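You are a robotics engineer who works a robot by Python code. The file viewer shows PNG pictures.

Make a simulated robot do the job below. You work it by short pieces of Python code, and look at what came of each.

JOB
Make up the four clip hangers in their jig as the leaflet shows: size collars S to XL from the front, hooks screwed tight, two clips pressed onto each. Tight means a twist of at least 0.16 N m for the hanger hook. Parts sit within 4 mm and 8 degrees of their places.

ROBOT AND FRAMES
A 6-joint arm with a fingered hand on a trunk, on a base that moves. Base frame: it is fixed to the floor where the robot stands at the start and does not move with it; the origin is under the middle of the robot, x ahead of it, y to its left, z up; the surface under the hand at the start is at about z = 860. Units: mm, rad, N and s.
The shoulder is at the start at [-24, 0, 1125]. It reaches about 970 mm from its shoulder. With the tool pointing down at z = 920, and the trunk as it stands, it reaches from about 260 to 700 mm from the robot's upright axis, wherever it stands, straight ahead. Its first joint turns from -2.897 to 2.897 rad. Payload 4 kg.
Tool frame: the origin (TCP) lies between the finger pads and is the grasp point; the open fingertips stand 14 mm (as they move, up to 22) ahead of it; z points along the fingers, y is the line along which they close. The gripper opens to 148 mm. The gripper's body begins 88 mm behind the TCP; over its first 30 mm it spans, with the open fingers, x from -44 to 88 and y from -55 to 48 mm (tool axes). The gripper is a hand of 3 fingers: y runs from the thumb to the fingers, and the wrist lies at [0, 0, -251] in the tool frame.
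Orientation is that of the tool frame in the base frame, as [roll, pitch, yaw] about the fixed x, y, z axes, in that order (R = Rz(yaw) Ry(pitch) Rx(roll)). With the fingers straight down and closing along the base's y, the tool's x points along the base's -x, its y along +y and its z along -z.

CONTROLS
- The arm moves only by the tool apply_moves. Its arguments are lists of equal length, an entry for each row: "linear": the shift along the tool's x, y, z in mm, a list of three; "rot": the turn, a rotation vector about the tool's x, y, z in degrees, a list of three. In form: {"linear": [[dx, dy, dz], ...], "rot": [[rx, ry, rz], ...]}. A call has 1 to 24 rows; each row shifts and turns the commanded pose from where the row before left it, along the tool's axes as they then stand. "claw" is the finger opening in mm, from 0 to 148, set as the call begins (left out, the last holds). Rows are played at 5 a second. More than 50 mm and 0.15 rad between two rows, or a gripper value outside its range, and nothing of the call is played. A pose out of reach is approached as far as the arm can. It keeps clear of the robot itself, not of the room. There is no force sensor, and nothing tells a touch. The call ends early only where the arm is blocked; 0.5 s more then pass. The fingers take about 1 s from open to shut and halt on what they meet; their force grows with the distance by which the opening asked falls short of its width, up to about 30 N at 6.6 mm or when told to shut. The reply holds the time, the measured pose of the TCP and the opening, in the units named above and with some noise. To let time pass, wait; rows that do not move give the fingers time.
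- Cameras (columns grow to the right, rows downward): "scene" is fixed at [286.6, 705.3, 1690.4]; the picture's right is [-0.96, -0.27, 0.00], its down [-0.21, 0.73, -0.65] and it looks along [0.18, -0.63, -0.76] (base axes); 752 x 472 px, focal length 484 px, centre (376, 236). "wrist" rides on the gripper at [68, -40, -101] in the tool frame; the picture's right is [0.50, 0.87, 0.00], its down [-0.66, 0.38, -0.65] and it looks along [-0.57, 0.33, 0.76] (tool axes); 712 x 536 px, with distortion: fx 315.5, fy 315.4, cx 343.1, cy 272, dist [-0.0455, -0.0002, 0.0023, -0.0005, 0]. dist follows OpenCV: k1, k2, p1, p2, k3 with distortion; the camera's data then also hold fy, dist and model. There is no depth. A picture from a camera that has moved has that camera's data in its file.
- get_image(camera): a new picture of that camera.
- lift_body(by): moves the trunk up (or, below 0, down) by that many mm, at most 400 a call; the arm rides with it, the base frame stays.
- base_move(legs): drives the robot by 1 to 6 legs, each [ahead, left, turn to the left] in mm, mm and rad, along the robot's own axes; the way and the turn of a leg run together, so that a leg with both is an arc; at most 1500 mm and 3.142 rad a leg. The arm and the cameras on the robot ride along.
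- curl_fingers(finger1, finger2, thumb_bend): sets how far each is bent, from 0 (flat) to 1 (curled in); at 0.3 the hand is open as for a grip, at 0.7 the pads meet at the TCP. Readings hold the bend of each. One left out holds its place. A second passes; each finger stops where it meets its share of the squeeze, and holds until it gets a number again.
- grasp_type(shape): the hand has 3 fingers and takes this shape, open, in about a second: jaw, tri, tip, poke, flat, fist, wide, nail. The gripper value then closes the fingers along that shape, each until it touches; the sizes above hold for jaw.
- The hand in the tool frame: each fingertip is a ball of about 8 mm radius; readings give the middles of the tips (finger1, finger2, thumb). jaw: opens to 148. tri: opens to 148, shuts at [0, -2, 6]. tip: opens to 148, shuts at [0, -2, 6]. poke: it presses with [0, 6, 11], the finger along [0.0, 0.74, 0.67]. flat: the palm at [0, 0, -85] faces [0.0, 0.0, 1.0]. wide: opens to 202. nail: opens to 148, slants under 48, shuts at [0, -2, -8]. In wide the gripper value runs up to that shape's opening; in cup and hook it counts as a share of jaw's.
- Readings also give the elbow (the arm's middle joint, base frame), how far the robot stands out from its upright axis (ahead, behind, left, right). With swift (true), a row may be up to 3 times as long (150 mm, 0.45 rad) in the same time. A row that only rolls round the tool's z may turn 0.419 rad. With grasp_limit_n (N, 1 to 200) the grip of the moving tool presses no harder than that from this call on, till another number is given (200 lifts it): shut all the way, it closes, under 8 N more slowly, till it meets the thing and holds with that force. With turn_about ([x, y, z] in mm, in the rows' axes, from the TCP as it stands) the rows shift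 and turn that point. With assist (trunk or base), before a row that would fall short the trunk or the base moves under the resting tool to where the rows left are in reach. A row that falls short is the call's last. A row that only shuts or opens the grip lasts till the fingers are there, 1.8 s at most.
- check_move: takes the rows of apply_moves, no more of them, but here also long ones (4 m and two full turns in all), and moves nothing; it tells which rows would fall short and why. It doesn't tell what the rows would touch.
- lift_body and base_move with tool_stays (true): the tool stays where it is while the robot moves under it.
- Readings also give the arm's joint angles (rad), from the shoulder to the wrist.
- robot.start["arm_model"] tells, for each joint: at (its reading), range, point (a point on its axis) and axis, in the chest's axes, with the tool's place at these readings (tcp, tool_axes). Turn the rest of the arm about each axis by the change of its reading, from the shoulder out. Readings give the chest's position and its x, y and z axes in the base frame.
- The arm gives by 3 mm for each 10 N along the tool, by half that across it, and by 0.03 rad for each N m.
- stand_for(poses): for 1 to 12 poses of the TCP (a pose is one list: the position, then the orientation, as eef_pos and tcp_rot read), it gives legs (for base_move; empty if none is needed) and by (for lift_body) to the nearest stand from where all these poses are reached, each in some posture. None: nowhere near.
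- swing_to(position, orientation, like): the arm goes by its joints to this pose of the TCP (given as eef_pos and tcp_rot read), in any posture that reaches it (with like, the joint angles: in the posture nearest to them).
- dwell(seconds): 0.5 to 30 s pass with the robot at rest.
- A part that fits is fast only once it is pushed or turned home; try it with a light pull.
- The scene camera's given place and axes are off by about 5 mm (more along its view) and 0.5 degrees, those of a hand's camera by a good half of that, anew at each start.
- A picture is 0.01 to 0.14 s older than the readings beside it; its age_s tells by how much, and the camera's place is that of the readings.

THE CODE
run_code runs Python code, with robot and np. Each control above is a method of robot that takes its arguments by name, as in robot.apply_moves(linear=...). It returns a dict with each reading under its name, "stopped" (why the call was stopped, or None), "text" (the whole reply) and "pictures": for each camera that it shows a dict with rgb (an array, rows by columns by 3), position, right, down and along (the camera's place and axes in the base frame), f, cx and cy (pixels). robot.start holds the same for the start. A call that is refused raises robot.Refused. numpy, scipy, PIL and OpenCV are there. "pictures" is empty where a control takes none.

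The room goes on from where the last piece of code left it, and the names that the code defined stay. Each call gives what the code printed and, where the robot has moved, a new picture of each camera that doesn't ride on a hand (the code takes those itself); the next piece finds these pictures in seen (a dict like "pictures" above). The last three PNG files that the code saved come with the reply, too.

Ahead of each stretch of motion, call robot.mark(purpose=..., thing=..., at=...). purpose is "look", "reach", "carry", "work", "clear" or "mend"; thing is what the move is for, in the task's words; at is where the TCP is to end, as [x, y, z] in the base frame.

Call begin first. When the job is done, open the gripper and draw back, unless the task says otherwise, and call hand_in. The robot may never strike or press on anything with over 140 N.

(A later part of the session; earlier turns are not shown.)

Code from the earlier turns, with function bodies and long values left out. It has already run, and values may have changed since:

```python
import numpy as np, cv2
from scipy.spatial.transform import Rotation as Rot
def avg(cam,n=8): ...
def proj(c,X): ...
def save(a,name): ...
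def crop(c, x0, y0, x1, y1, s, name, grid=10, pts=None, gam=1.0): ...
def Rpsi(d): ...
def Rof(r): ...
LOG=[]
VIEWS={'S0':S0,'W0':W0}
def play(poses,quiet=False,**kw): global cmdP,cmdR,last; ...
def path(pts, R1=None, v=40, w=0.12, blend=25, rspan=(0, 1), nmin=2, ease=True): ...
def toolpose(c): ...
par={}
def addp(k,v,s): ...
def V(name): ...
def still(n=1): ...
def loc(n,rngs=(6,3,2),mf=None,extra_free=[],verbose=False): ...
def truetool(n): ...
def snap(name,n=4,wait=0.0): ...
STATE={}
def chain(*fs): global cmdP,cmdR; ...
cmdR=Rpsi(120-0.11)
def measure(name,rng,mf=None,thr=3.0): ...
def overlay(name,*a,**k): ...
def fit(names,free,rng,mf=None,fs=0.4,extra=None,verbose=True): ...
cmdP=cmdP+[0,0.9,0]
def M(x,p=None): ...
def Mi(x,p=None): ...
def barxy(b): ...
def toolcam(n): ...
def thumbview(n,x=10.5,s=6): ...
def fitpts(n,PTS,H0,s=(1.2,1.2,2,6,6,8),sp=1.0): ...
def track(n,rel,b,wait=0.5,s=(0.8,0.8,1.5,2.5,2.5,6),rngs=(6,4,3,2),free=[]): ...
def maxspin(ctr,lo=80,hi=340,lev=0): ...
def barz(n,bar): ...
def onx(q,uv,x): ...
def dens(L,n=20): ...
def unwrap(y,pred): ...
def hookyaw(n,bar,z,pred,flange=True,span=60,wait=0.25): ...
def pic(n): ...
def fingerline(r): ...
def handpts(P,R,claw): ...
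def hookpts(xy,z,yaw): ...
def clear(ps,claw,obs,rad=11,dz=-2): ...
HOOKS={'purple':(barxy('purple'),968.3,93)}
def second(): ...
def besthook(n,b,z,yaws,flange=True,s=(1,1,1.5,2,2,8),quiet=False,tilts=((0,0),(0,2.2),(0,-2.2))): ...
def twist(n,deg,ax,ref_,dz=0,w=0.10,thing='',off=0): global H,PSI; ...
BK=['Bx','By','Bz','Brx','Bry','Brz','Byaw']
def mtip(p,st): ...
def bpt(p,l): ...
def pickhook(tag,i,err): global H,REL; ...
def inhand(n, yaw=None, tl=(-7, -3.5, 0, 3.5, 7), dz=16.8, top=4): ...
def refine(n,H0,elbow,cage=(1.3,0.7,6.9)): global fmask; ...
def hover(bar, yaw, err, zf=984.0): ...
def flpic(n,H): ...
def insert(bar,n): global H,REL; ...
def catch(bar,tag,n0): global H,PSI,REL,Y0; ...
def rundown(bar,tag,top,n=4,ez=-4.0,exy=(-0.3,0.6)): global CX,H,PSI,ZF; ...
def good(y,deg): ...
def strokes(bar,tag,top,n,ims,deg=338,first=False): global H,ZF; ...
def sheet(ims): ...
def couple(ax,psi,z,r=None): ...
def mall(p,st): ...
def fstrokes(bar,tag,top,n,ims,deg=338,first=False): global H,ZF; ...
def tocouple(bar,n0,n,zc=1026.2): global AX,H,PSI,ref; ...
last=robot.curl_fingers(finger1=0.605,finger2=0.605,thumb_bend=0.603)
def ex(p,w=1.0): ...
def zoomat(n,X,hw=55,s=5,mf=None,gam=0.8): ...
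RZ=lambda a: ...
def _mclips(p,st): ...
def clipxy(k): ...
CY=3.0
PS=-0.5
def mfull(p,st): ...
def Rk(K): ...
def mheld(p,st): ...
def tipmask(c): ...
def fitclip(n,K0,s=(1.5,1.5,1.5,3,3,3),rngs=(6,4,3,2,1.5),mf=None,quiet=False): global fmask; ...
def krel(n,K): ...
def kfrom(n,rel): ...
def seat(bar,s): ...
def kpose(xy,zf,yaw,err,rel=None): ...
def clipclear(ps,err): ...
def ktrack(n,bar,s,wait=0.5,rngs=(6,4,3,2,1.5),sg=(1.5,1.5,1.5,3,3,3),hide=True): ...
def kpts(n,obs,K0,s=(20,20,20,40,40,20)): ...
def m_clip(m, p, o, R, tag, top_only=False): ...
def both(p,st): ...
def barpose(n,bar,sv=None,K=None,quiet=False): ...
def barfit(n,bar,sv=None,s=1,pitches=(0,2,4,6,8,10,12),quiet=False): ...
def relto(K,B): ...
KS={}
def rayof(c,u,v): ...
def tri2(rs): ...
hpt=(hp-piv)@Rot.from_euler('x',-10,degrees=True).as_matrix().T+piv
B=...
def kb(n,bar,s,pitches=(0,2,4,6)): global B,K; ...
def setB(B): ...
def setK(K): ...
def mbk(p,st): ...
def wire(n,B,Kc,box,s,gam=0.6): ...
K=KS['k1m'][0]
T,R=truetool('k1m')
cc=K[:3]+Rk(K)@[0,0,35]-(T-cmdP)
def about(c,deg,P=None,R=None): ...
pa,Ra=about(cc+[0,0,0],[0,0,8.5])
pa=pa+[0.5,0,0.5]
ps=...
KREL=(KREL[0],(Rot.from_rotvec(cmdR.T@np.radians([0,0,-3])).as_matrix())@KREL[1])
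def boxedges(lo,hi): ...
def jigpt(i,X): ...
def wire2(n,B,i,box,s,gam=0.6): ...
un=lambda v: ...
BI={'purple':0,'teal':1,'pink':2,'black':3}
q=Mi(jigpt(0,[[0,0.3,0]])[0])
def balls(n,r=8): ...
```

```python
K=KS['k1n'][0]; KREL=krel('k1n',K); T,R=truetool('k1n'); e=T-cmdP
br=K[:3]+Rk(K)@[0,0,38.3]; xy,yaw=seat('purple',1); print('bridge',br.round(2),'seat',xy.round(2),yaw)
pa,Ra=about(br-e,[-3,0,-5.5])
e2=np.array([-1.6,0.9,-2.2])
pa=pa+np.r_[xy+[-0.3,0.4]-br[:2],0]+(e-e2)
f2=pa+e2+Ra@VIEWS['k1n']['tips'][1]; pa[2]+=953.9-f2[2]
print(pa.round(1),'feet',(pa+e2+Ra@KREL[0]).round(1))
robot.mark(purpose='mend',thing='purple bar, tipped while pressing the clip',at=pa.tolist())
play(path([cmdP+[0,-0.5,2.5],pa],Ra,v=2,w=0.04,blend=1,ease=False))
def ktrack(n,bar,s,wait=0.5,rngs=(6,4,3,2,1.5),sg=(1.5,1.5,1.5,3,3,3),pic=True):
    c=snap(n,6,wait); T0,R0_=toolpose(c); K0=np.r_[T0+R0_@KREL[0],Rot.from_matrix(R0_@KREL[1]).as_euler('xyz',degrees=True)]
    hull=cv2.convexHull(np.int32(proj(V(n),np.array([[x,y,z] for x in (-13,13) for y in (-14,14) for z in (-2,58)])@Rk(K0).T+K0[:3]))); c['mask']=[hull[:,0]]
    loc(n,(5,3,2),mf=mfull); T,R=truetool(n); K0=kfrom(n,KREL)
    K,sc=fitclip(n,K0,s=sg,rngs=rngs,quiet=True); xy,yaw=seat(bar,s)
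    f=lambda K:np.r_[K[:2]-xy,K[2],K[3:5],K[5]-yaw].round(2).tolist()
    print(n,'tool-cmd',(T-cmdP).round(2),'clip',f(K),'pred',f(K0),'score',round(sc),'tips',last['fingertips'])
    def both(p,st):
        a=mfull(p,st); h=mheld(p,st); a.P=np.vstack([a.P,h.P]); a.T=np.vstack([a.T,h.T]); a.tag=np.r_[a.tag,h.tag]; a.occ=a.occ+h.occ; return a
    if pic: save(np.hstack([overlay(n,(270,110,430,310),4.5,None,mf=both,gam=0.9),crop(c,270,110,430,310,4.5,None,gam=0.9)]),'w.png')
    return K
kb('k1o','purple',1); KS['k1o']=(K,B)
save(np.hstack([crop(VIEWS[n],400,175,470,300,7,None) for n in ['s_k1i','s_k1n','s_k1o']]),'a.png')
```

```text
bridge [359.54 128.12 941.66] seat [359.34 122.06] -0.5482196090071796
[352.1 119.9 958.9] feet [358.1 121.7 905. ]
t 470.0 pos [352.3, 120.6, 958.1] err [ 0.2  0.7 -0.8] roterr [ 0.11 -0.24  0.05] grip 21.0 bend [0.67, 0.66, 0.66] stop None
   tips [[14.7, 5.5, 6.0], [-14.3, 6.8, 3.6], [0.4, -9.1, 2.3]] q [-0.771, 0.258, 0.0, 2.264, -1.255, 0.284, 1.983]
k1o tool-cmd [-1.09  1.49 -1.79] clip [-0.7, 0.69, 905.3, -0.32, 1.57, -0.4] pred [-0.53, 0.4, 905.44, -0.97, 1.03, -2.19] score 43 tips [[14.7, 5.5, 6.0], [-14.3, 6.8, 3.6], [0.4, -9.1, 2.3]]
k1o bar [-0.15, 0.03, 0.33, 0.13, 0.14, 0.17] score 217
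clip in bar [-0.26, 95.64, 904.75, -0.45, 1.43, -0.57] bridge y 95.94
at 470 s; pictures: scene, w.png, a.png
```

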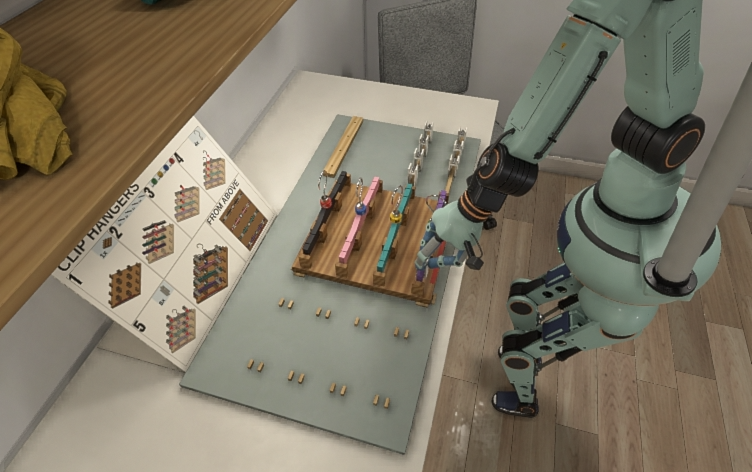

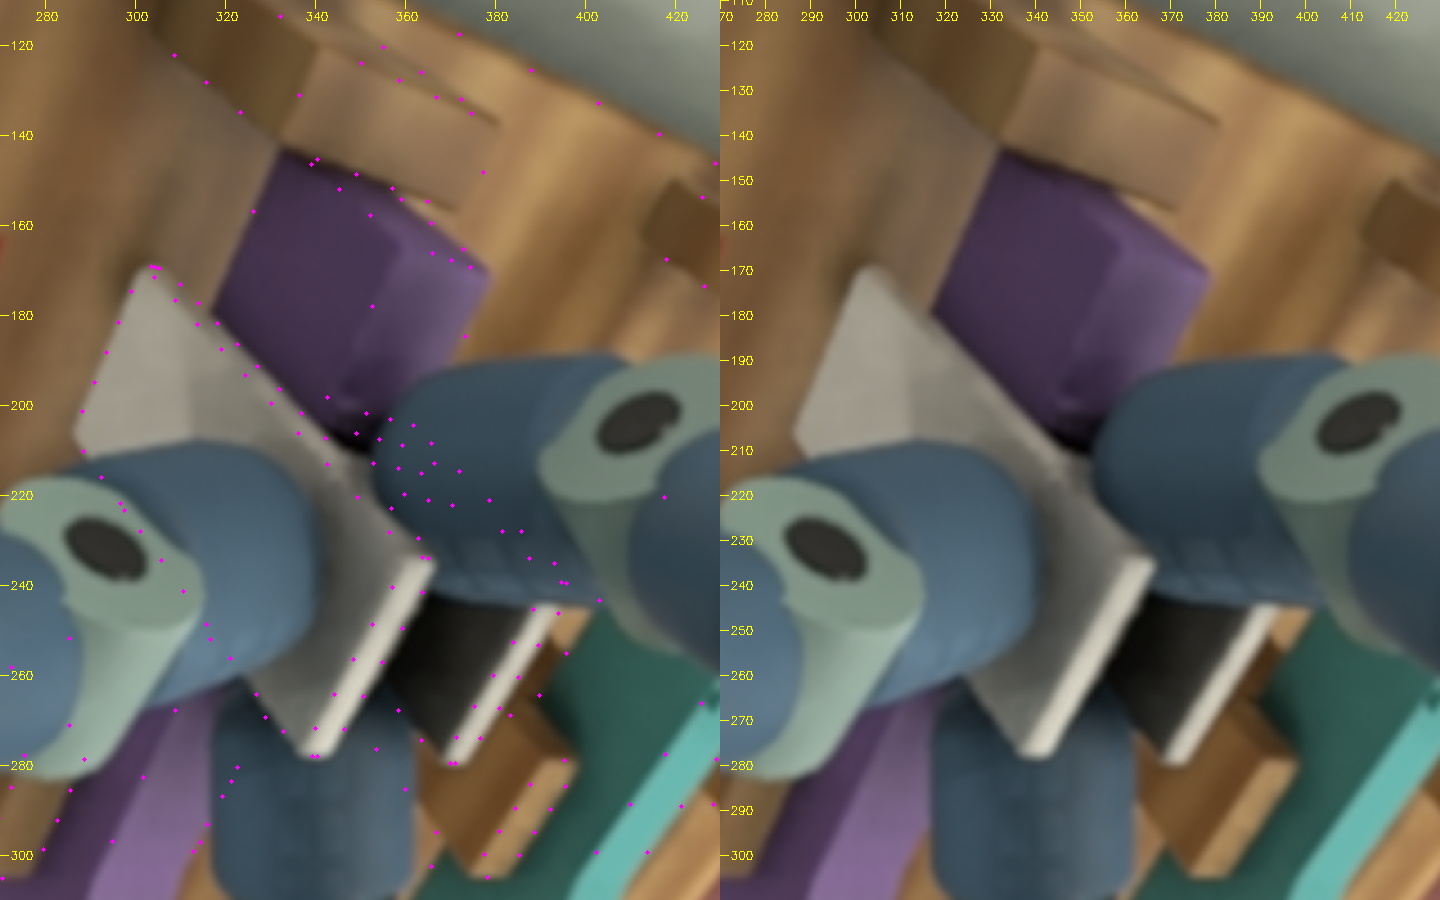

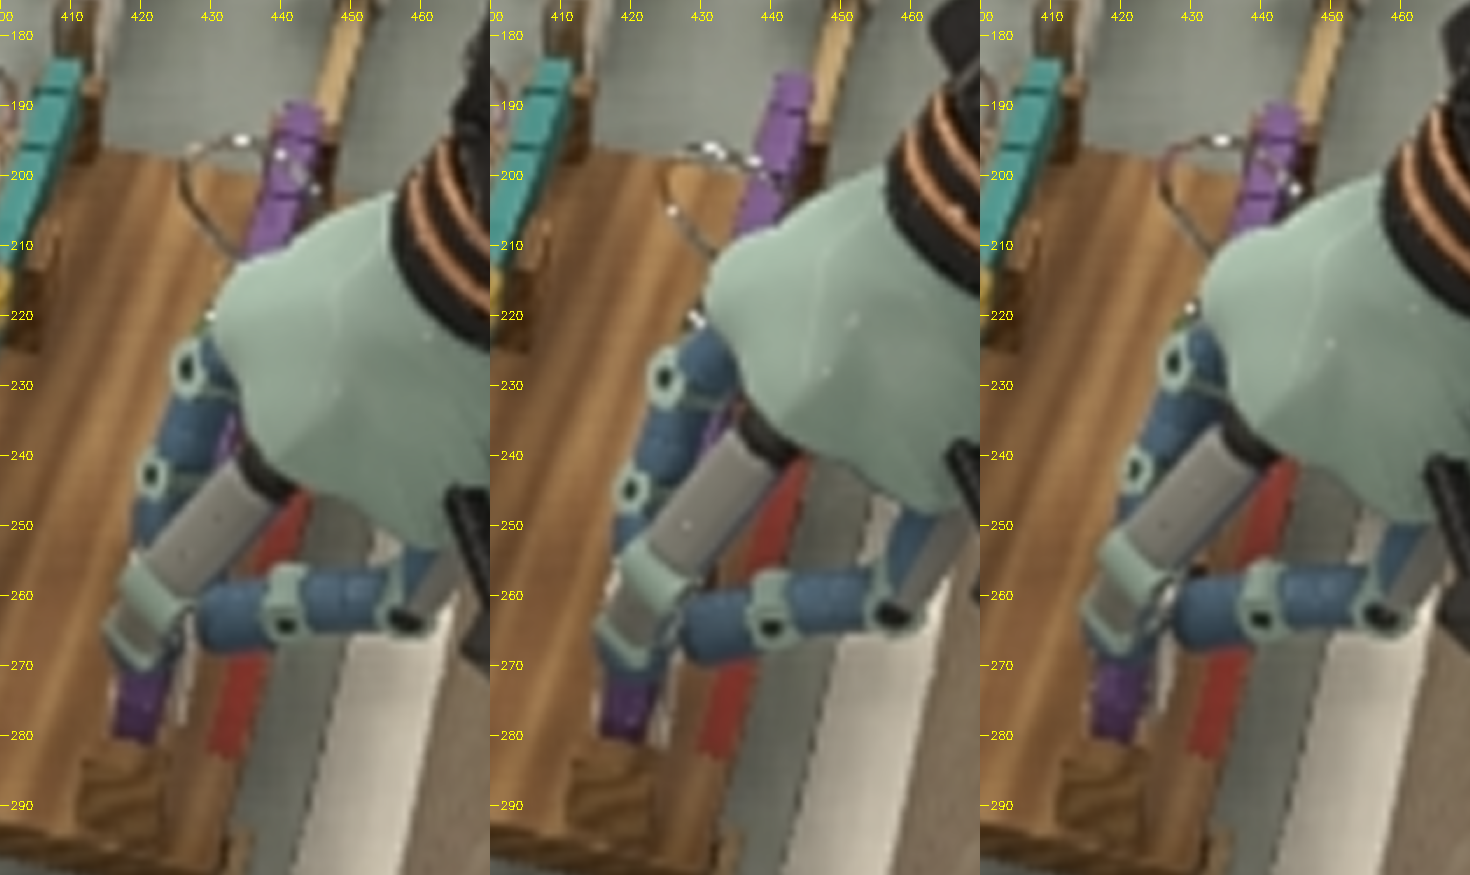

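```python
robot.mark(purpose='clear',thing='clip on purple bar, left end',at=cmdP.tolist())
play(still(1),claw=42)
KREL=krel('k1o',K); KREL=(KREL[0]+cmdR.T@np.array([0,0,-3.]),KREL[1])
K=ktrack('k1p','purple',1,wait=0.3,rngs=(8,6,4,3,2,1.5),sg=(2,2,3,4,4,4))
VIEWS['s_k1p']=avg('scene',6); VIEWS['s_k1p']['st']=dict(STATE)
B=barfit('k1p','purple','s_k1p',pitches=(0,2)); r=relto(K,B); print('clip in bar',r.round(2).tolist(),'bridge y',round(r[1]-38.3*np.sin(np.radians(r[3])),2))
save(wire('k1p',B,K,np.array([280,130,400,300]),6.5),'a.png')
```

```text
t 471.3 pos [352.2, 120.6, 958.1] err [ 0.1  0.7 -0.8] roterr [ 0.11 -0.24  0.05] grip 42.9 bend [0.59, 0.59, 0.58] stop None
   tips [[25.6, 14.9, 6.4], [-25.8, 13.7, 6.9], [0.4, -29.4, 5.5]] q [-0.771, 0.258, 0.0, 2.264, -1.255, 0.284, 1.983]
k1p tool-cmd [-1.33  1.46 -1.77] clip [-0.16, 0.13, 901.26, 0.23, 0.37, -0.8] pred [-0.93, 0.7, 902.32, -0.31, 1.58, -0.34] score 68 tips [[25.6, 14.9, 6.4], [-25.8, 13.7, 6.9], [0.4, -29.4, 5.5]]
k1p bar [-0.06, 0.05, 0.36, 0.14, 0.11, -0.03] score 217
clip in bar [-0.12, 95.04, 900.66, 0.09, 0.25, -0.77] bridge y 94.98
at 471 s; pictures: scene, w.png, a.png
```

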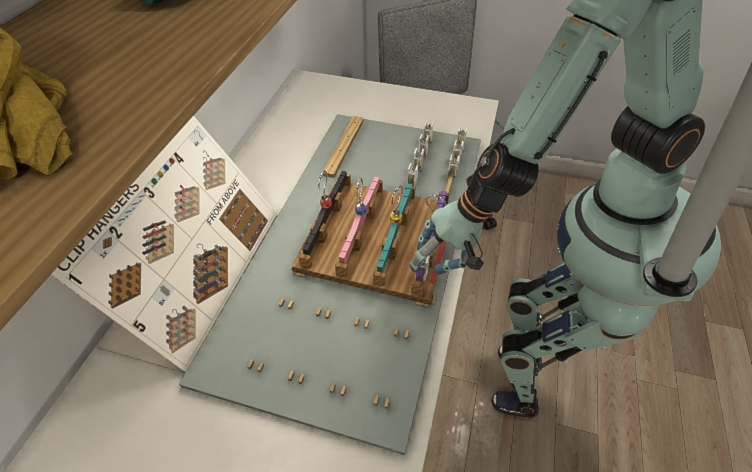

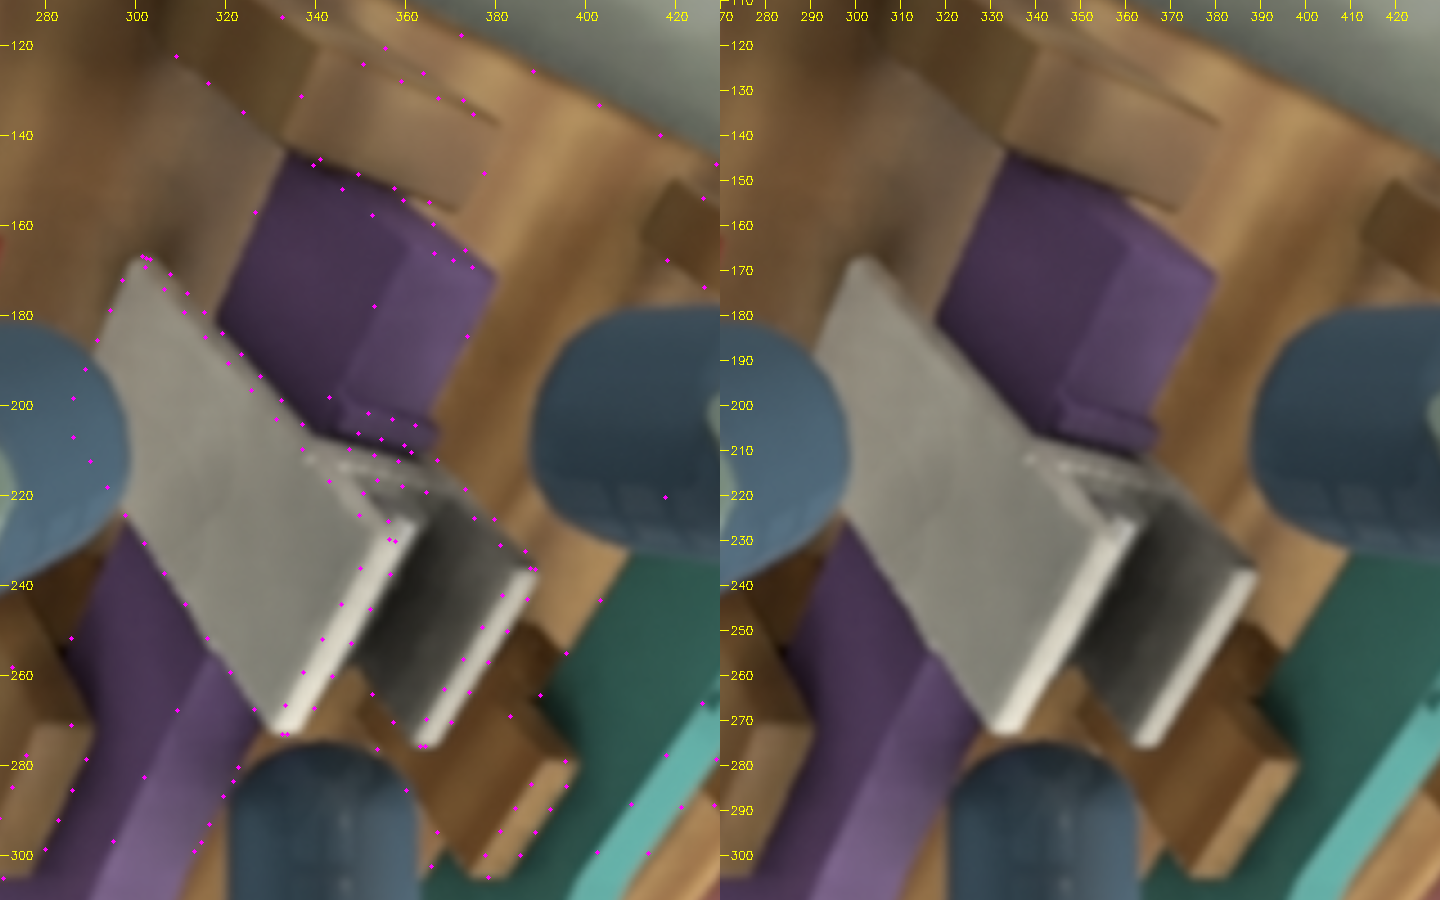

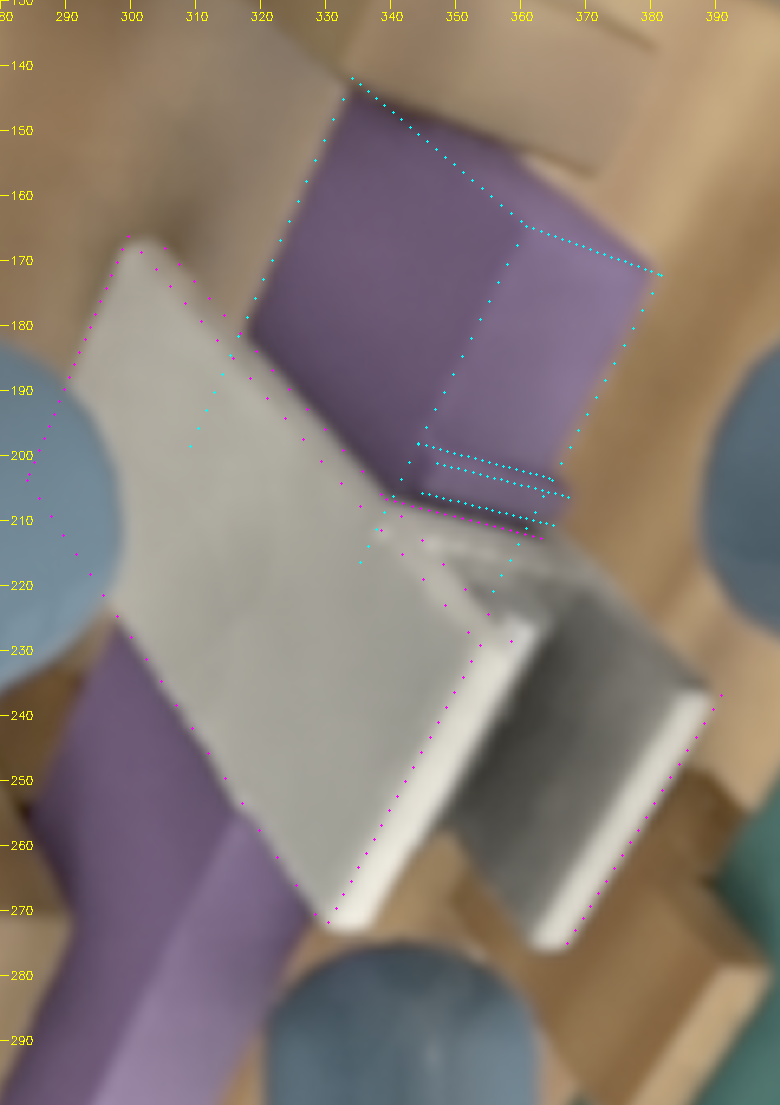

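```python
KS['k1p']=(K,B); K1=K.copy()
e=np.array([-0.3,0.9,-2.0])
p1=np.r_[K[:2]+[CY,0.3],K[2]+56]-e; R1=Rpsi(PS-0.3)
ps=path([0.5*(cmdP+p1)+[1,0,3],p1],R1,v=5,w=0.1,blend=4)
for P,R in ps:
    t=VIEWS['k1p']['tips']@R.T+P+e-K[:3]; print(t.round(0).tolist())
print(clear(ps,42,[hookpts(*HOOKS['purple']),hookpts(*HOOKS['teal'])]).min(0))
robot.mark(purpose='reach',thing='clip on purple bar, left end',at=p1.tolist())
play(ps)
KREL=(R1.T@(K[:3]-p1-e),R1.T@Rk(K))
K=ktrack('k1q','purple',1,wait=0.3,rngs=(8,6,4,3,2,1.5),sg=(2,2,2,3,3,3))
T,R=truetool('k1q'); print('hand - clip',(T-K[:3]).round(2))
```

```text
[[10.0, 24.0, 60.0], [8.0, -27.0, 51.0], [-32.0, 2.0, 40.0]]
[[12.0, 24.0, 59.0], [9.0, -27.0, 51.0], [-31.0, 2.0, 42.0]]
[[14.0, 25.0, 58.0], [11.0, -27.0, 52.0], [-30.0, 2.0, 45.0]]
[[16.0, 25.0, 56.0], [13.0, -26.0, 52.0], [-29.0, 1.0, 48.0]]
[[17.0, 25.0, 53.0], [15.0, -26.0, 50.0], [-28.0, 1.0, 49.0]]
[[18.0, 26.0, 50.0], [16.0, -26.0, 49.0], [-27.0, 1.0, 50.0]]
[[18.0, 26.0, 50.0], [16.0, -26.0, 49.0], [-26.0, 1.0, 50.0]]
[28.1 51.9]
t 473.1 pos [363.7, 122.4, 958.7] err [ 1.2  0.8 -0.6] roterr [0.34 0.09 0.12] grip 43.3 bend [0.59, 0.59, 0.58] stop None
   tips [[25.1, 15.3, 6.5], [-25.8, 13.7, 6.9], [0.4, -29.4, 5.5]] q [-0.663, 0.408, 0.0, 1.864, -0.108, 0.764, 0.745]
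k1q tool-cmd [ 0.16  1.16 -1.85] clip [0.19, 0.07, 901.01, 0.37, 0.37, -1.4] pred [0.28, 0.69, 901.41, 0.56, 0.39, -0.62] score 75 tips [[25.1, 15.3, 6.5], [-25.8, 13.7, 6.9], [0.4, -29.4, 5.5]]
hand - clip [ 3.1   0.62 56.4 ]
at 473 s; pictures: scene, w.png
```

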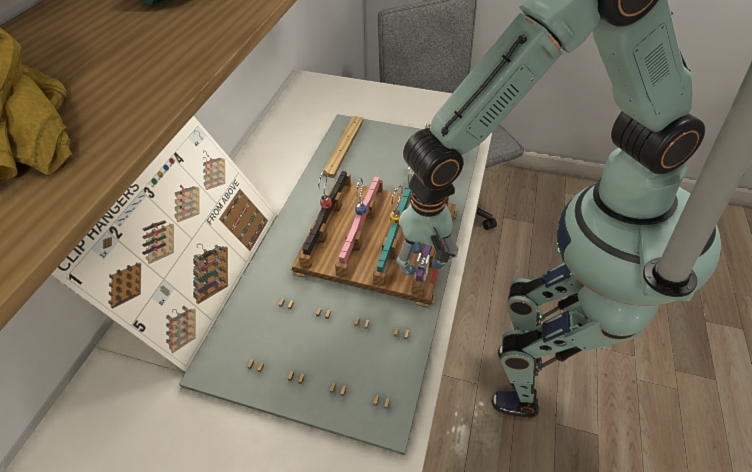

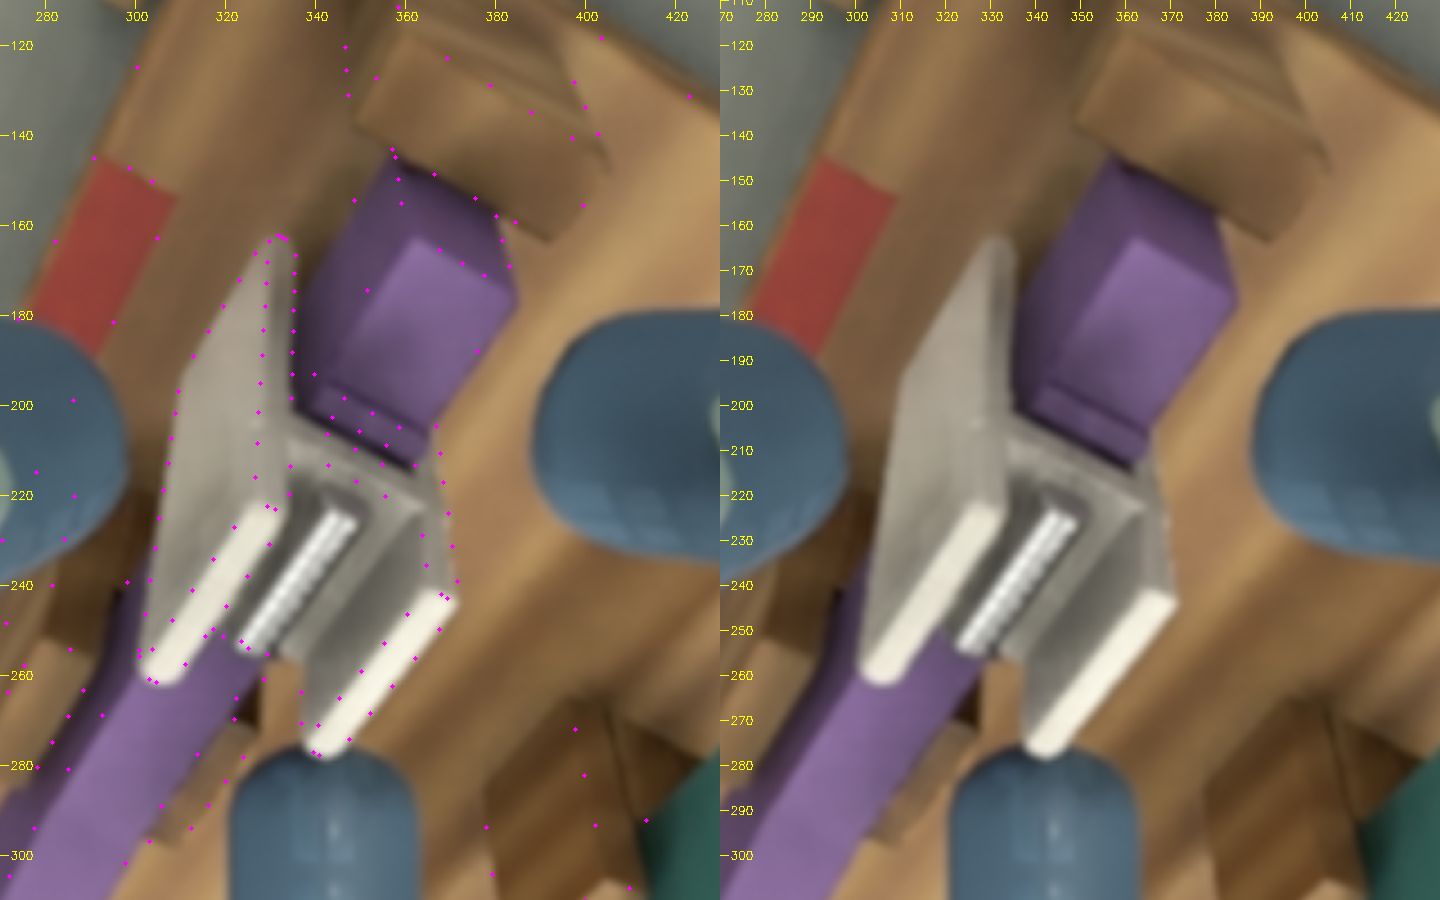

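```python
KREL=krel('k1q',K)
robot.mark(purpose='work',thing='clip on purple bar, left end: light pull',at=(cmdP+[0,0,4]).tolist())
play(still(1),claw=0,grasp_limit_n=7)
kb('k1r','purple',1,pitches=(0,)); KS['k1r']=(K,B); KREL=krel('k1r',K)
def barfit(n,bar,sv=None,s=1,pitches=(0,2,4,6),quiet=False):
    b=barxy(bar); th=par[bar+'Jth']+par['matth']; best=None
    vs=[n]+([sv] if sv else [])
    for a in pitches:
        Rr=Rot.from_euler('x',-s*a,degrees=True).as_matrix(); piv=np.array([0,s*62*(1 if a>=0 else -1),0]); o=np.r_[b,913.55]+piv-Rr@piv
        for k,v,s_ in zip(BK,[o[0],o[1],o[2],-s*a,0,th,HOOKS[bar][2]+0.5],[1,2,3,3,2,0.5,0.5]): addp(k,v,s_)
        for rng in (6,4,3,2): fit(vs,BK[:6],rng,mf=mtip,verbose=False)
        sc=sum((lambda o:o[:,5].sum() if len(o) else 0)(measure(v,0.8,mtip)) for v in vs); B=np.array([par[k] for k in BK[:6]])
        if best is None or sc>best[0]: best=(sc,B)
    sc,B=best; setB(B)
    if not quiet: print(n,'bar',(B-[b[0],b[1],913.55,0,0,th]).round(2).tolist(),'score',round(sc))
    return B
if abs(K[3])<5 and abs(K[4])<6:
    play(path([cmdP+[0,0,4]],v=2,ease=False))
    kb('k1s','purple',1,pitches=(0,-1.5)); KS['k1s']=(K,B)
    save(np.hstack([crop(VIEWS[n],290,130,410,290,4.2,None,gam=0.7) for n in ['k1q','k1r','k1s']]),'a.png')
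```

```text
t 474.3 pos [363.3, 122.3, 958.6] err [ 0.8  0.7 -0.7] roterr [ 0.34 -0.03  0.12] grip 22.1 bend [0.64, 0.64, 0.64] stop None
   tips [[15.5, 8.9, 6.5], [-16.8, 8.7, 6.2], [0.9, -18.1, 5.6]] q [-0.663, 0.408, 0.0, 1.866, -0.11, 0.763, 0.747]
k1r tool-cmd [-0.13  0.92 -2.  ] clip [0.61, 0.82, 901.87, 0.65, 1.33, 0.22] pred [-0.08, -0.18, 900.86, 0.36, 0.35, -1.42] score 55 tips [[15.5, 8.9, 6.5], [-16.8, 8.7, 6.2], [0.9, -18.1, 5.6]]
k1r bar [0.23, -0.4, -0.12, -0.07, 0.13, -0.44] score 170
clip in bar [-0.34, 96.24, 902.11, 0.72, 1.2, 0.66] bridge y 95.76
t 475.1 pos [361.9, 122.1, 962.0] err [-0.6  0.5 -1.3] roterr [ 0.34 -0.03  0.12] grip 22.2 bend [0.65, 0.64, 0.64] stop None
   tips [[15.5, 8.9, 6.5], [-16.8, 8.7, 6.2], [0.6, -16.6, 4.9]] q [-0.663, 0.401, 0.0, 1.864, -0.11, 0.77, 0.747]
k1s tool-cmd [-0.35  0.92 -2.09] clip [0.34, 1.56, 906.38, 1.06, 1.37, 0.46] pred [0.41, 0.89, 905.78, 0.71, 1.31, 0.23] score 49 tips [[15.5, 8.9, 6.5], [-16.8, 8.7, 6.2], [0.6, -16.6, 4.9]]
k1s bar [0.03, -0.18, 0.07, -0.07, 0.49, -0.39] score 179
clip in bar [-0.3, 96.76, 906.43, 1.12, 0.88, 0.85] bridge y 96.01
at 475 s; pictures: scene, w.png, a.png
```

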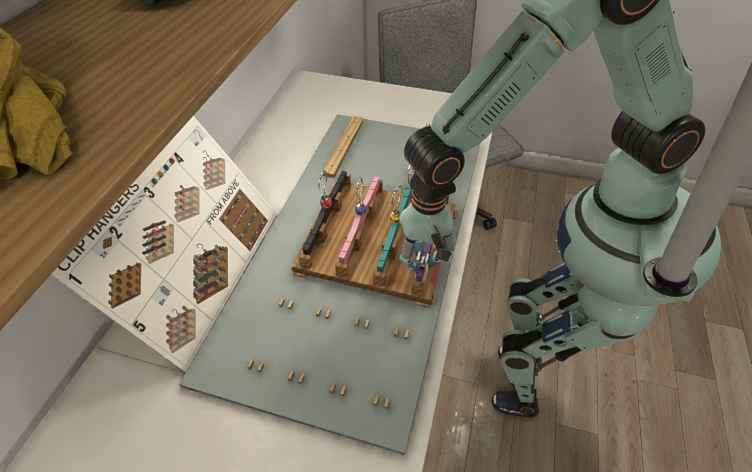

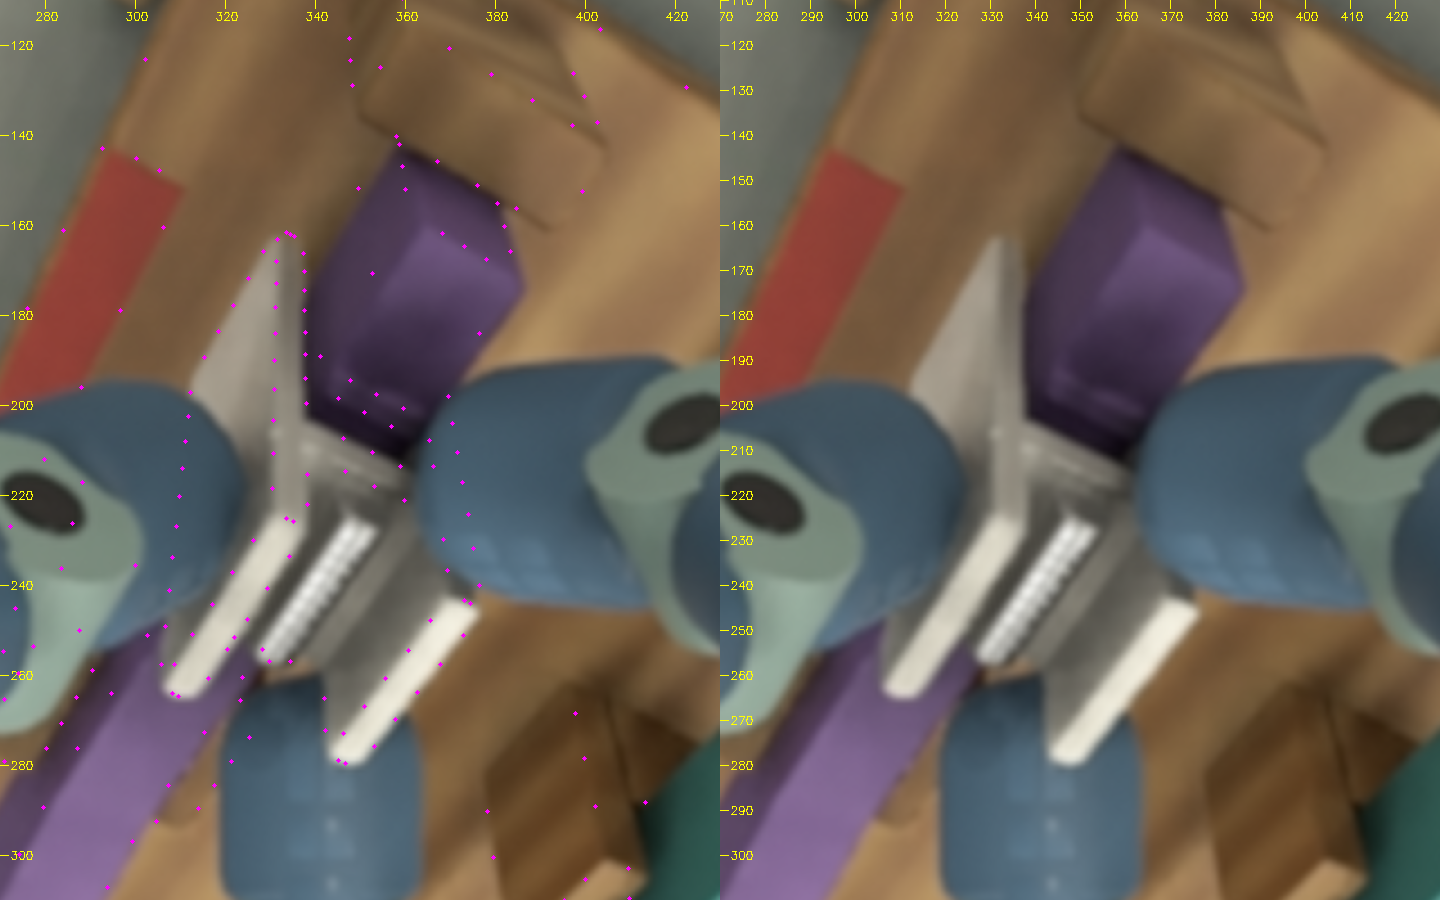

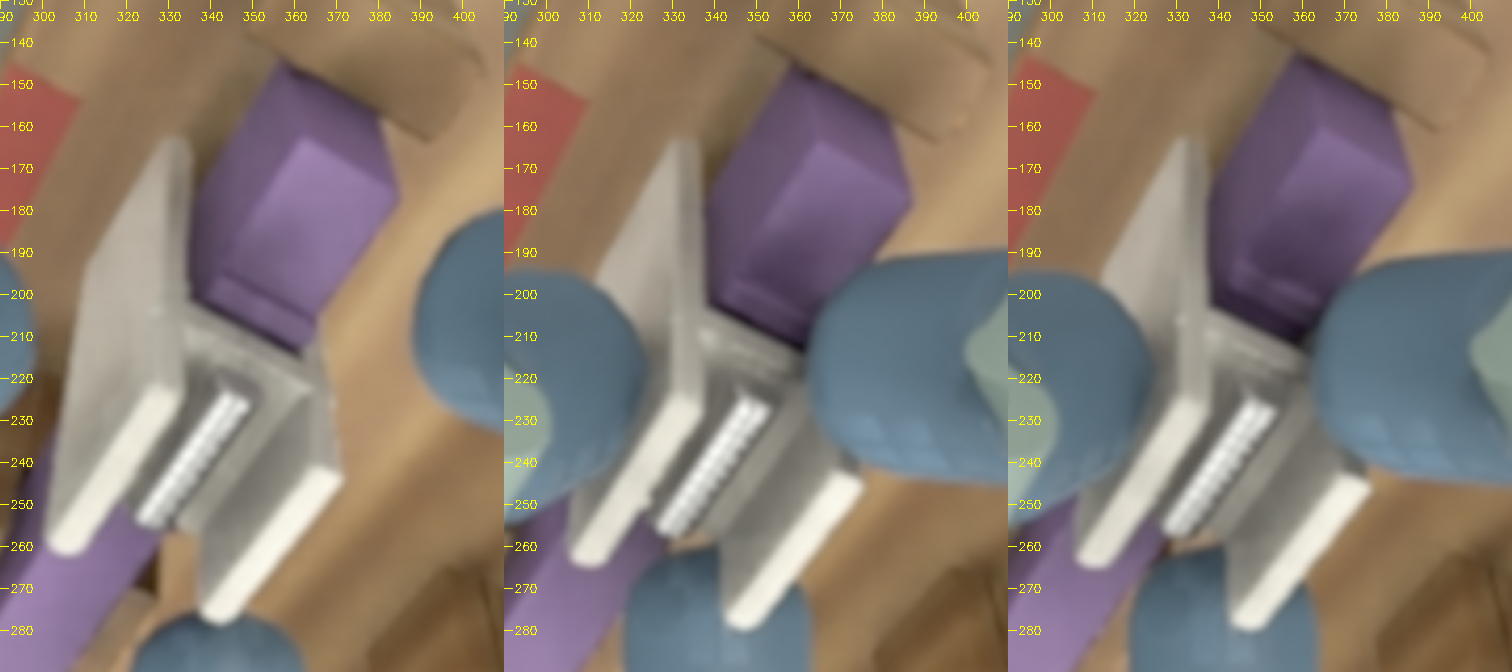

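```python
KREL=krel('k1s',K); p0=cmdP.copy()
tgt=p0+[-0.3,-5.0,-7.5]
robot.mark(purpose='work',thing='clip onto purple bar, left end',at=tgt.tolist())
play(path([p0+[-0.3,-0.8,-5.0],p0+[-0.3,-4.3,-5.3],tgt],v=2,blend=0.7,ease=False))
kb('k1t','purple',1,pitches=(0,2,4)); KS['k1t']=(K,B)
save(np.hstack([crop(VIEWS[n],290,130,410,290,4.2,None,gam=0.7) for n in ['k1q','k1r','k1t']]),'a.png')
```

```text
t 476.6 pos [361.7, 119.0, 956.5] err [-0.5  2.4  0.7] roterr [ 0.46 -0.03  0.12] grip 22.8 bend [0.64, 0.65, 0.65] stop None
   tips [[17.4, 9.4, 5.4], [-15.8, 9.8, 5.6], [0.6, -16.6, 4.9]] q [-0.658, 0.405, 0.0, 1.88, -0.11, 0.749, 0.742]
k1t tool-cmd [-0.88  3.03 -0.77] clip [0.64, -1.17, 900.51, 0.38, 1.16, 0.59] pred [-0.43, -1.29, 900.19, 1.09, 1.31, 0.37] score 52 tips [[17.4, 9.4, 5.4], [-15.8, 9.8, 5.6], [0.6, -16.6, 4.9]]
k1t bar [0.19, -0.97, 0.2, -0.06, 0.17, -0.35] score 170
clip in bar [-0.1, 94.83, 900.41, 0.44, 0.98, 0.94] bridge y 94.53
at 477 s; pictures: scene, w.png, a.png
```

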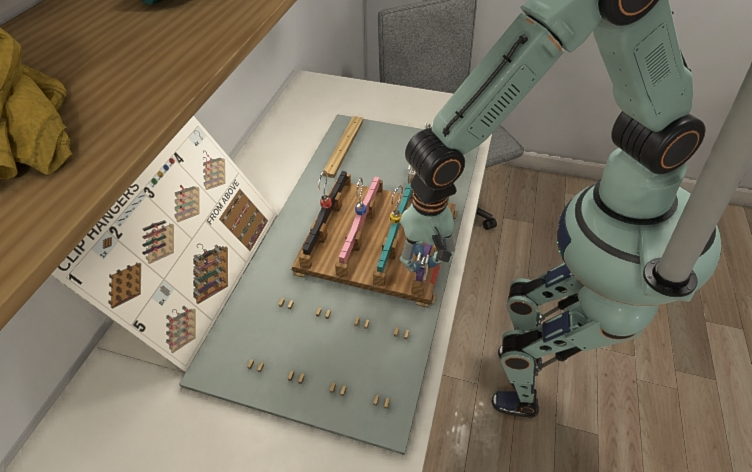

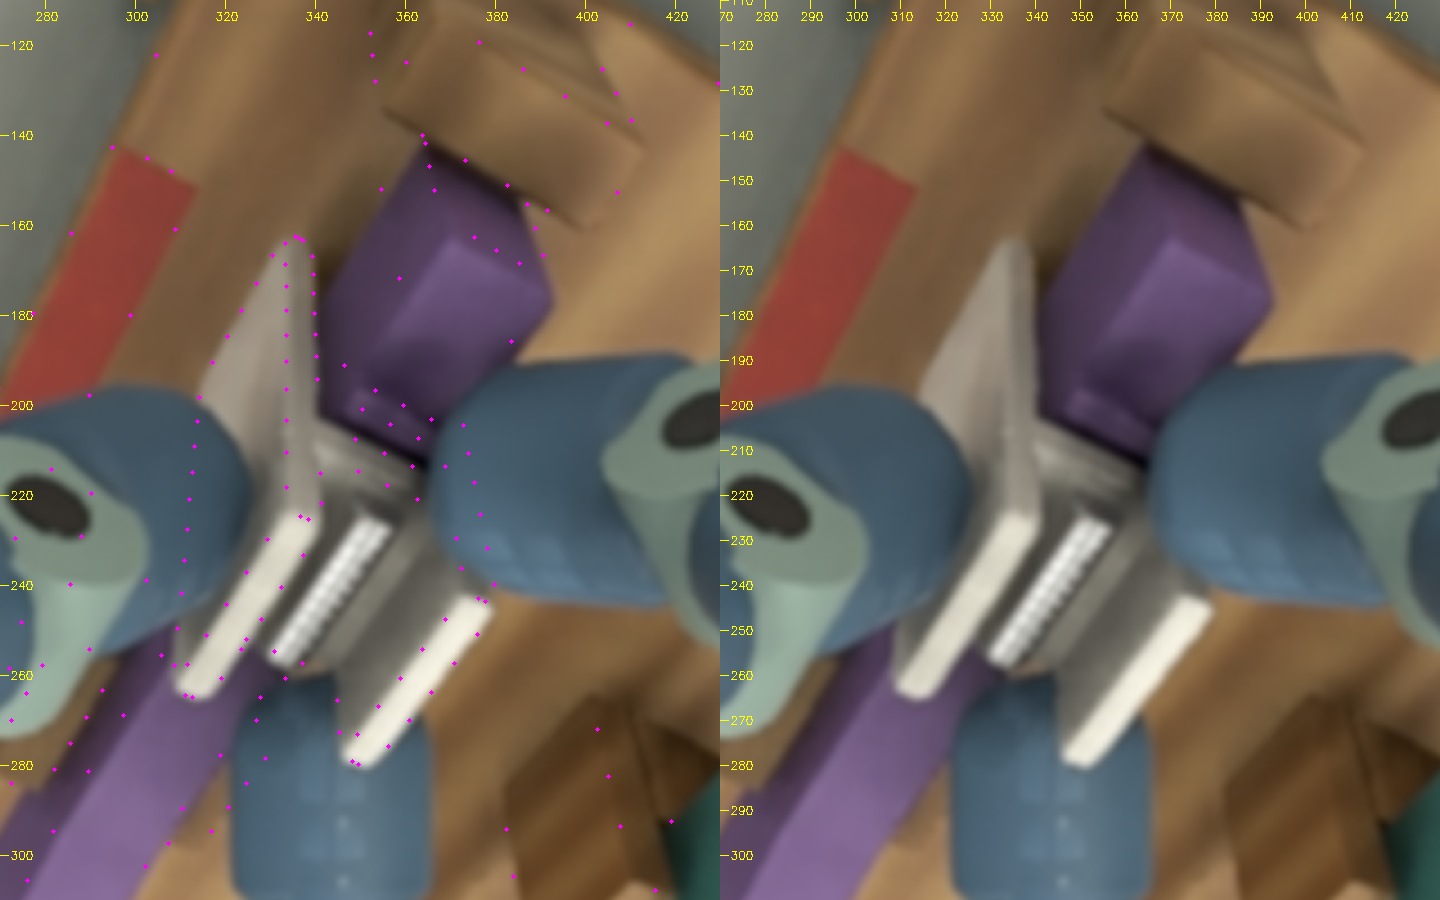

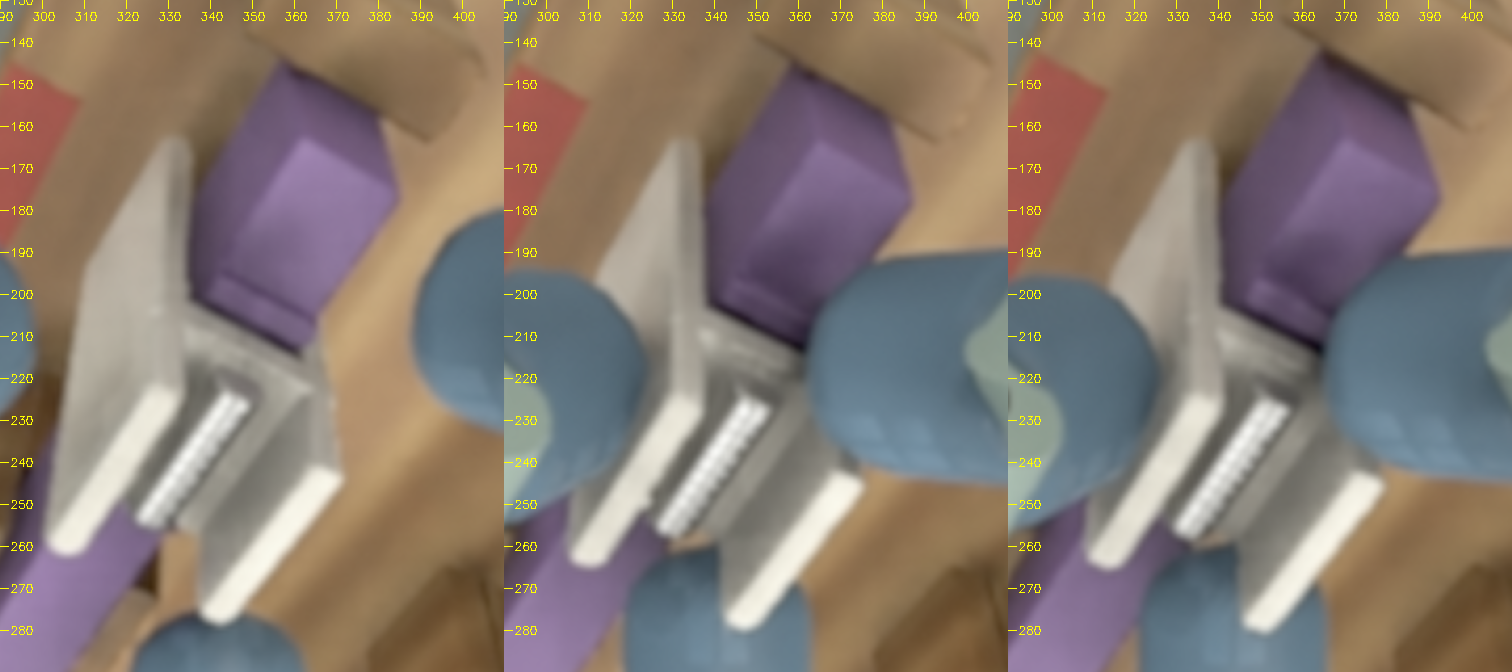

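```python
KREL=krel('k1t',K); p0=cmdP.copy()
tgt=p0+[0,0,-4]
robot.mark(purpose='work',thing='clip onto purple bar, left end',at=tgt.tolist())
play(path([tgt],v=2,ease=False))
KREL=(KREL[0]+[0,0,-1.0],KREL[1])
kb('k1u','purple',1,pitches=(0,2,4)); KS['k1u']=(K,B)
save(np.hstack([crop(VIEWS[n],290,130,410,290,4.2,None,gam=0.7) for n in ['k1r','k1t','k1u']]),'a.png')
```

```text
t 477.4 pos [361.7, 119.0, 955.6] err [-0.5  2.4  3.8] roterr [ 0.74 -0.16  0.01] grip 23.4 bend [0.64, 0.65, 0.64] stop None
   tips [[17.4, 9.4, 5.4], [-15.8, 9.8, 5.6], [0.6, -16.6, 4.9]] q [-0.656, 0.408, 0.0, 1.878, -0.106, 0.744, 0.74]
k1u tool-cmd [-0.57  3.53  2.44] clip [0.16, -0.8, 899.92, 0.16, 1.62, 0.4] pred [1.02, -0.5, 900.72, 0.56, 1.08, 0.58] score 54 tips [[17.4, 9.4, 5.4], [-15.8, 9.8, 5.6], [0.6, -16.6, 4.9]]
k1u bar [-0.0, -0.99, 0.2, -0.13, 0.98, -0.37] score 171
clip in bar [-0.22, 95.22, 899.92, 0.27, 0.64, 0.78] bridge y 95.04
at 477 s; pictures: scene, w.png, a.png
```

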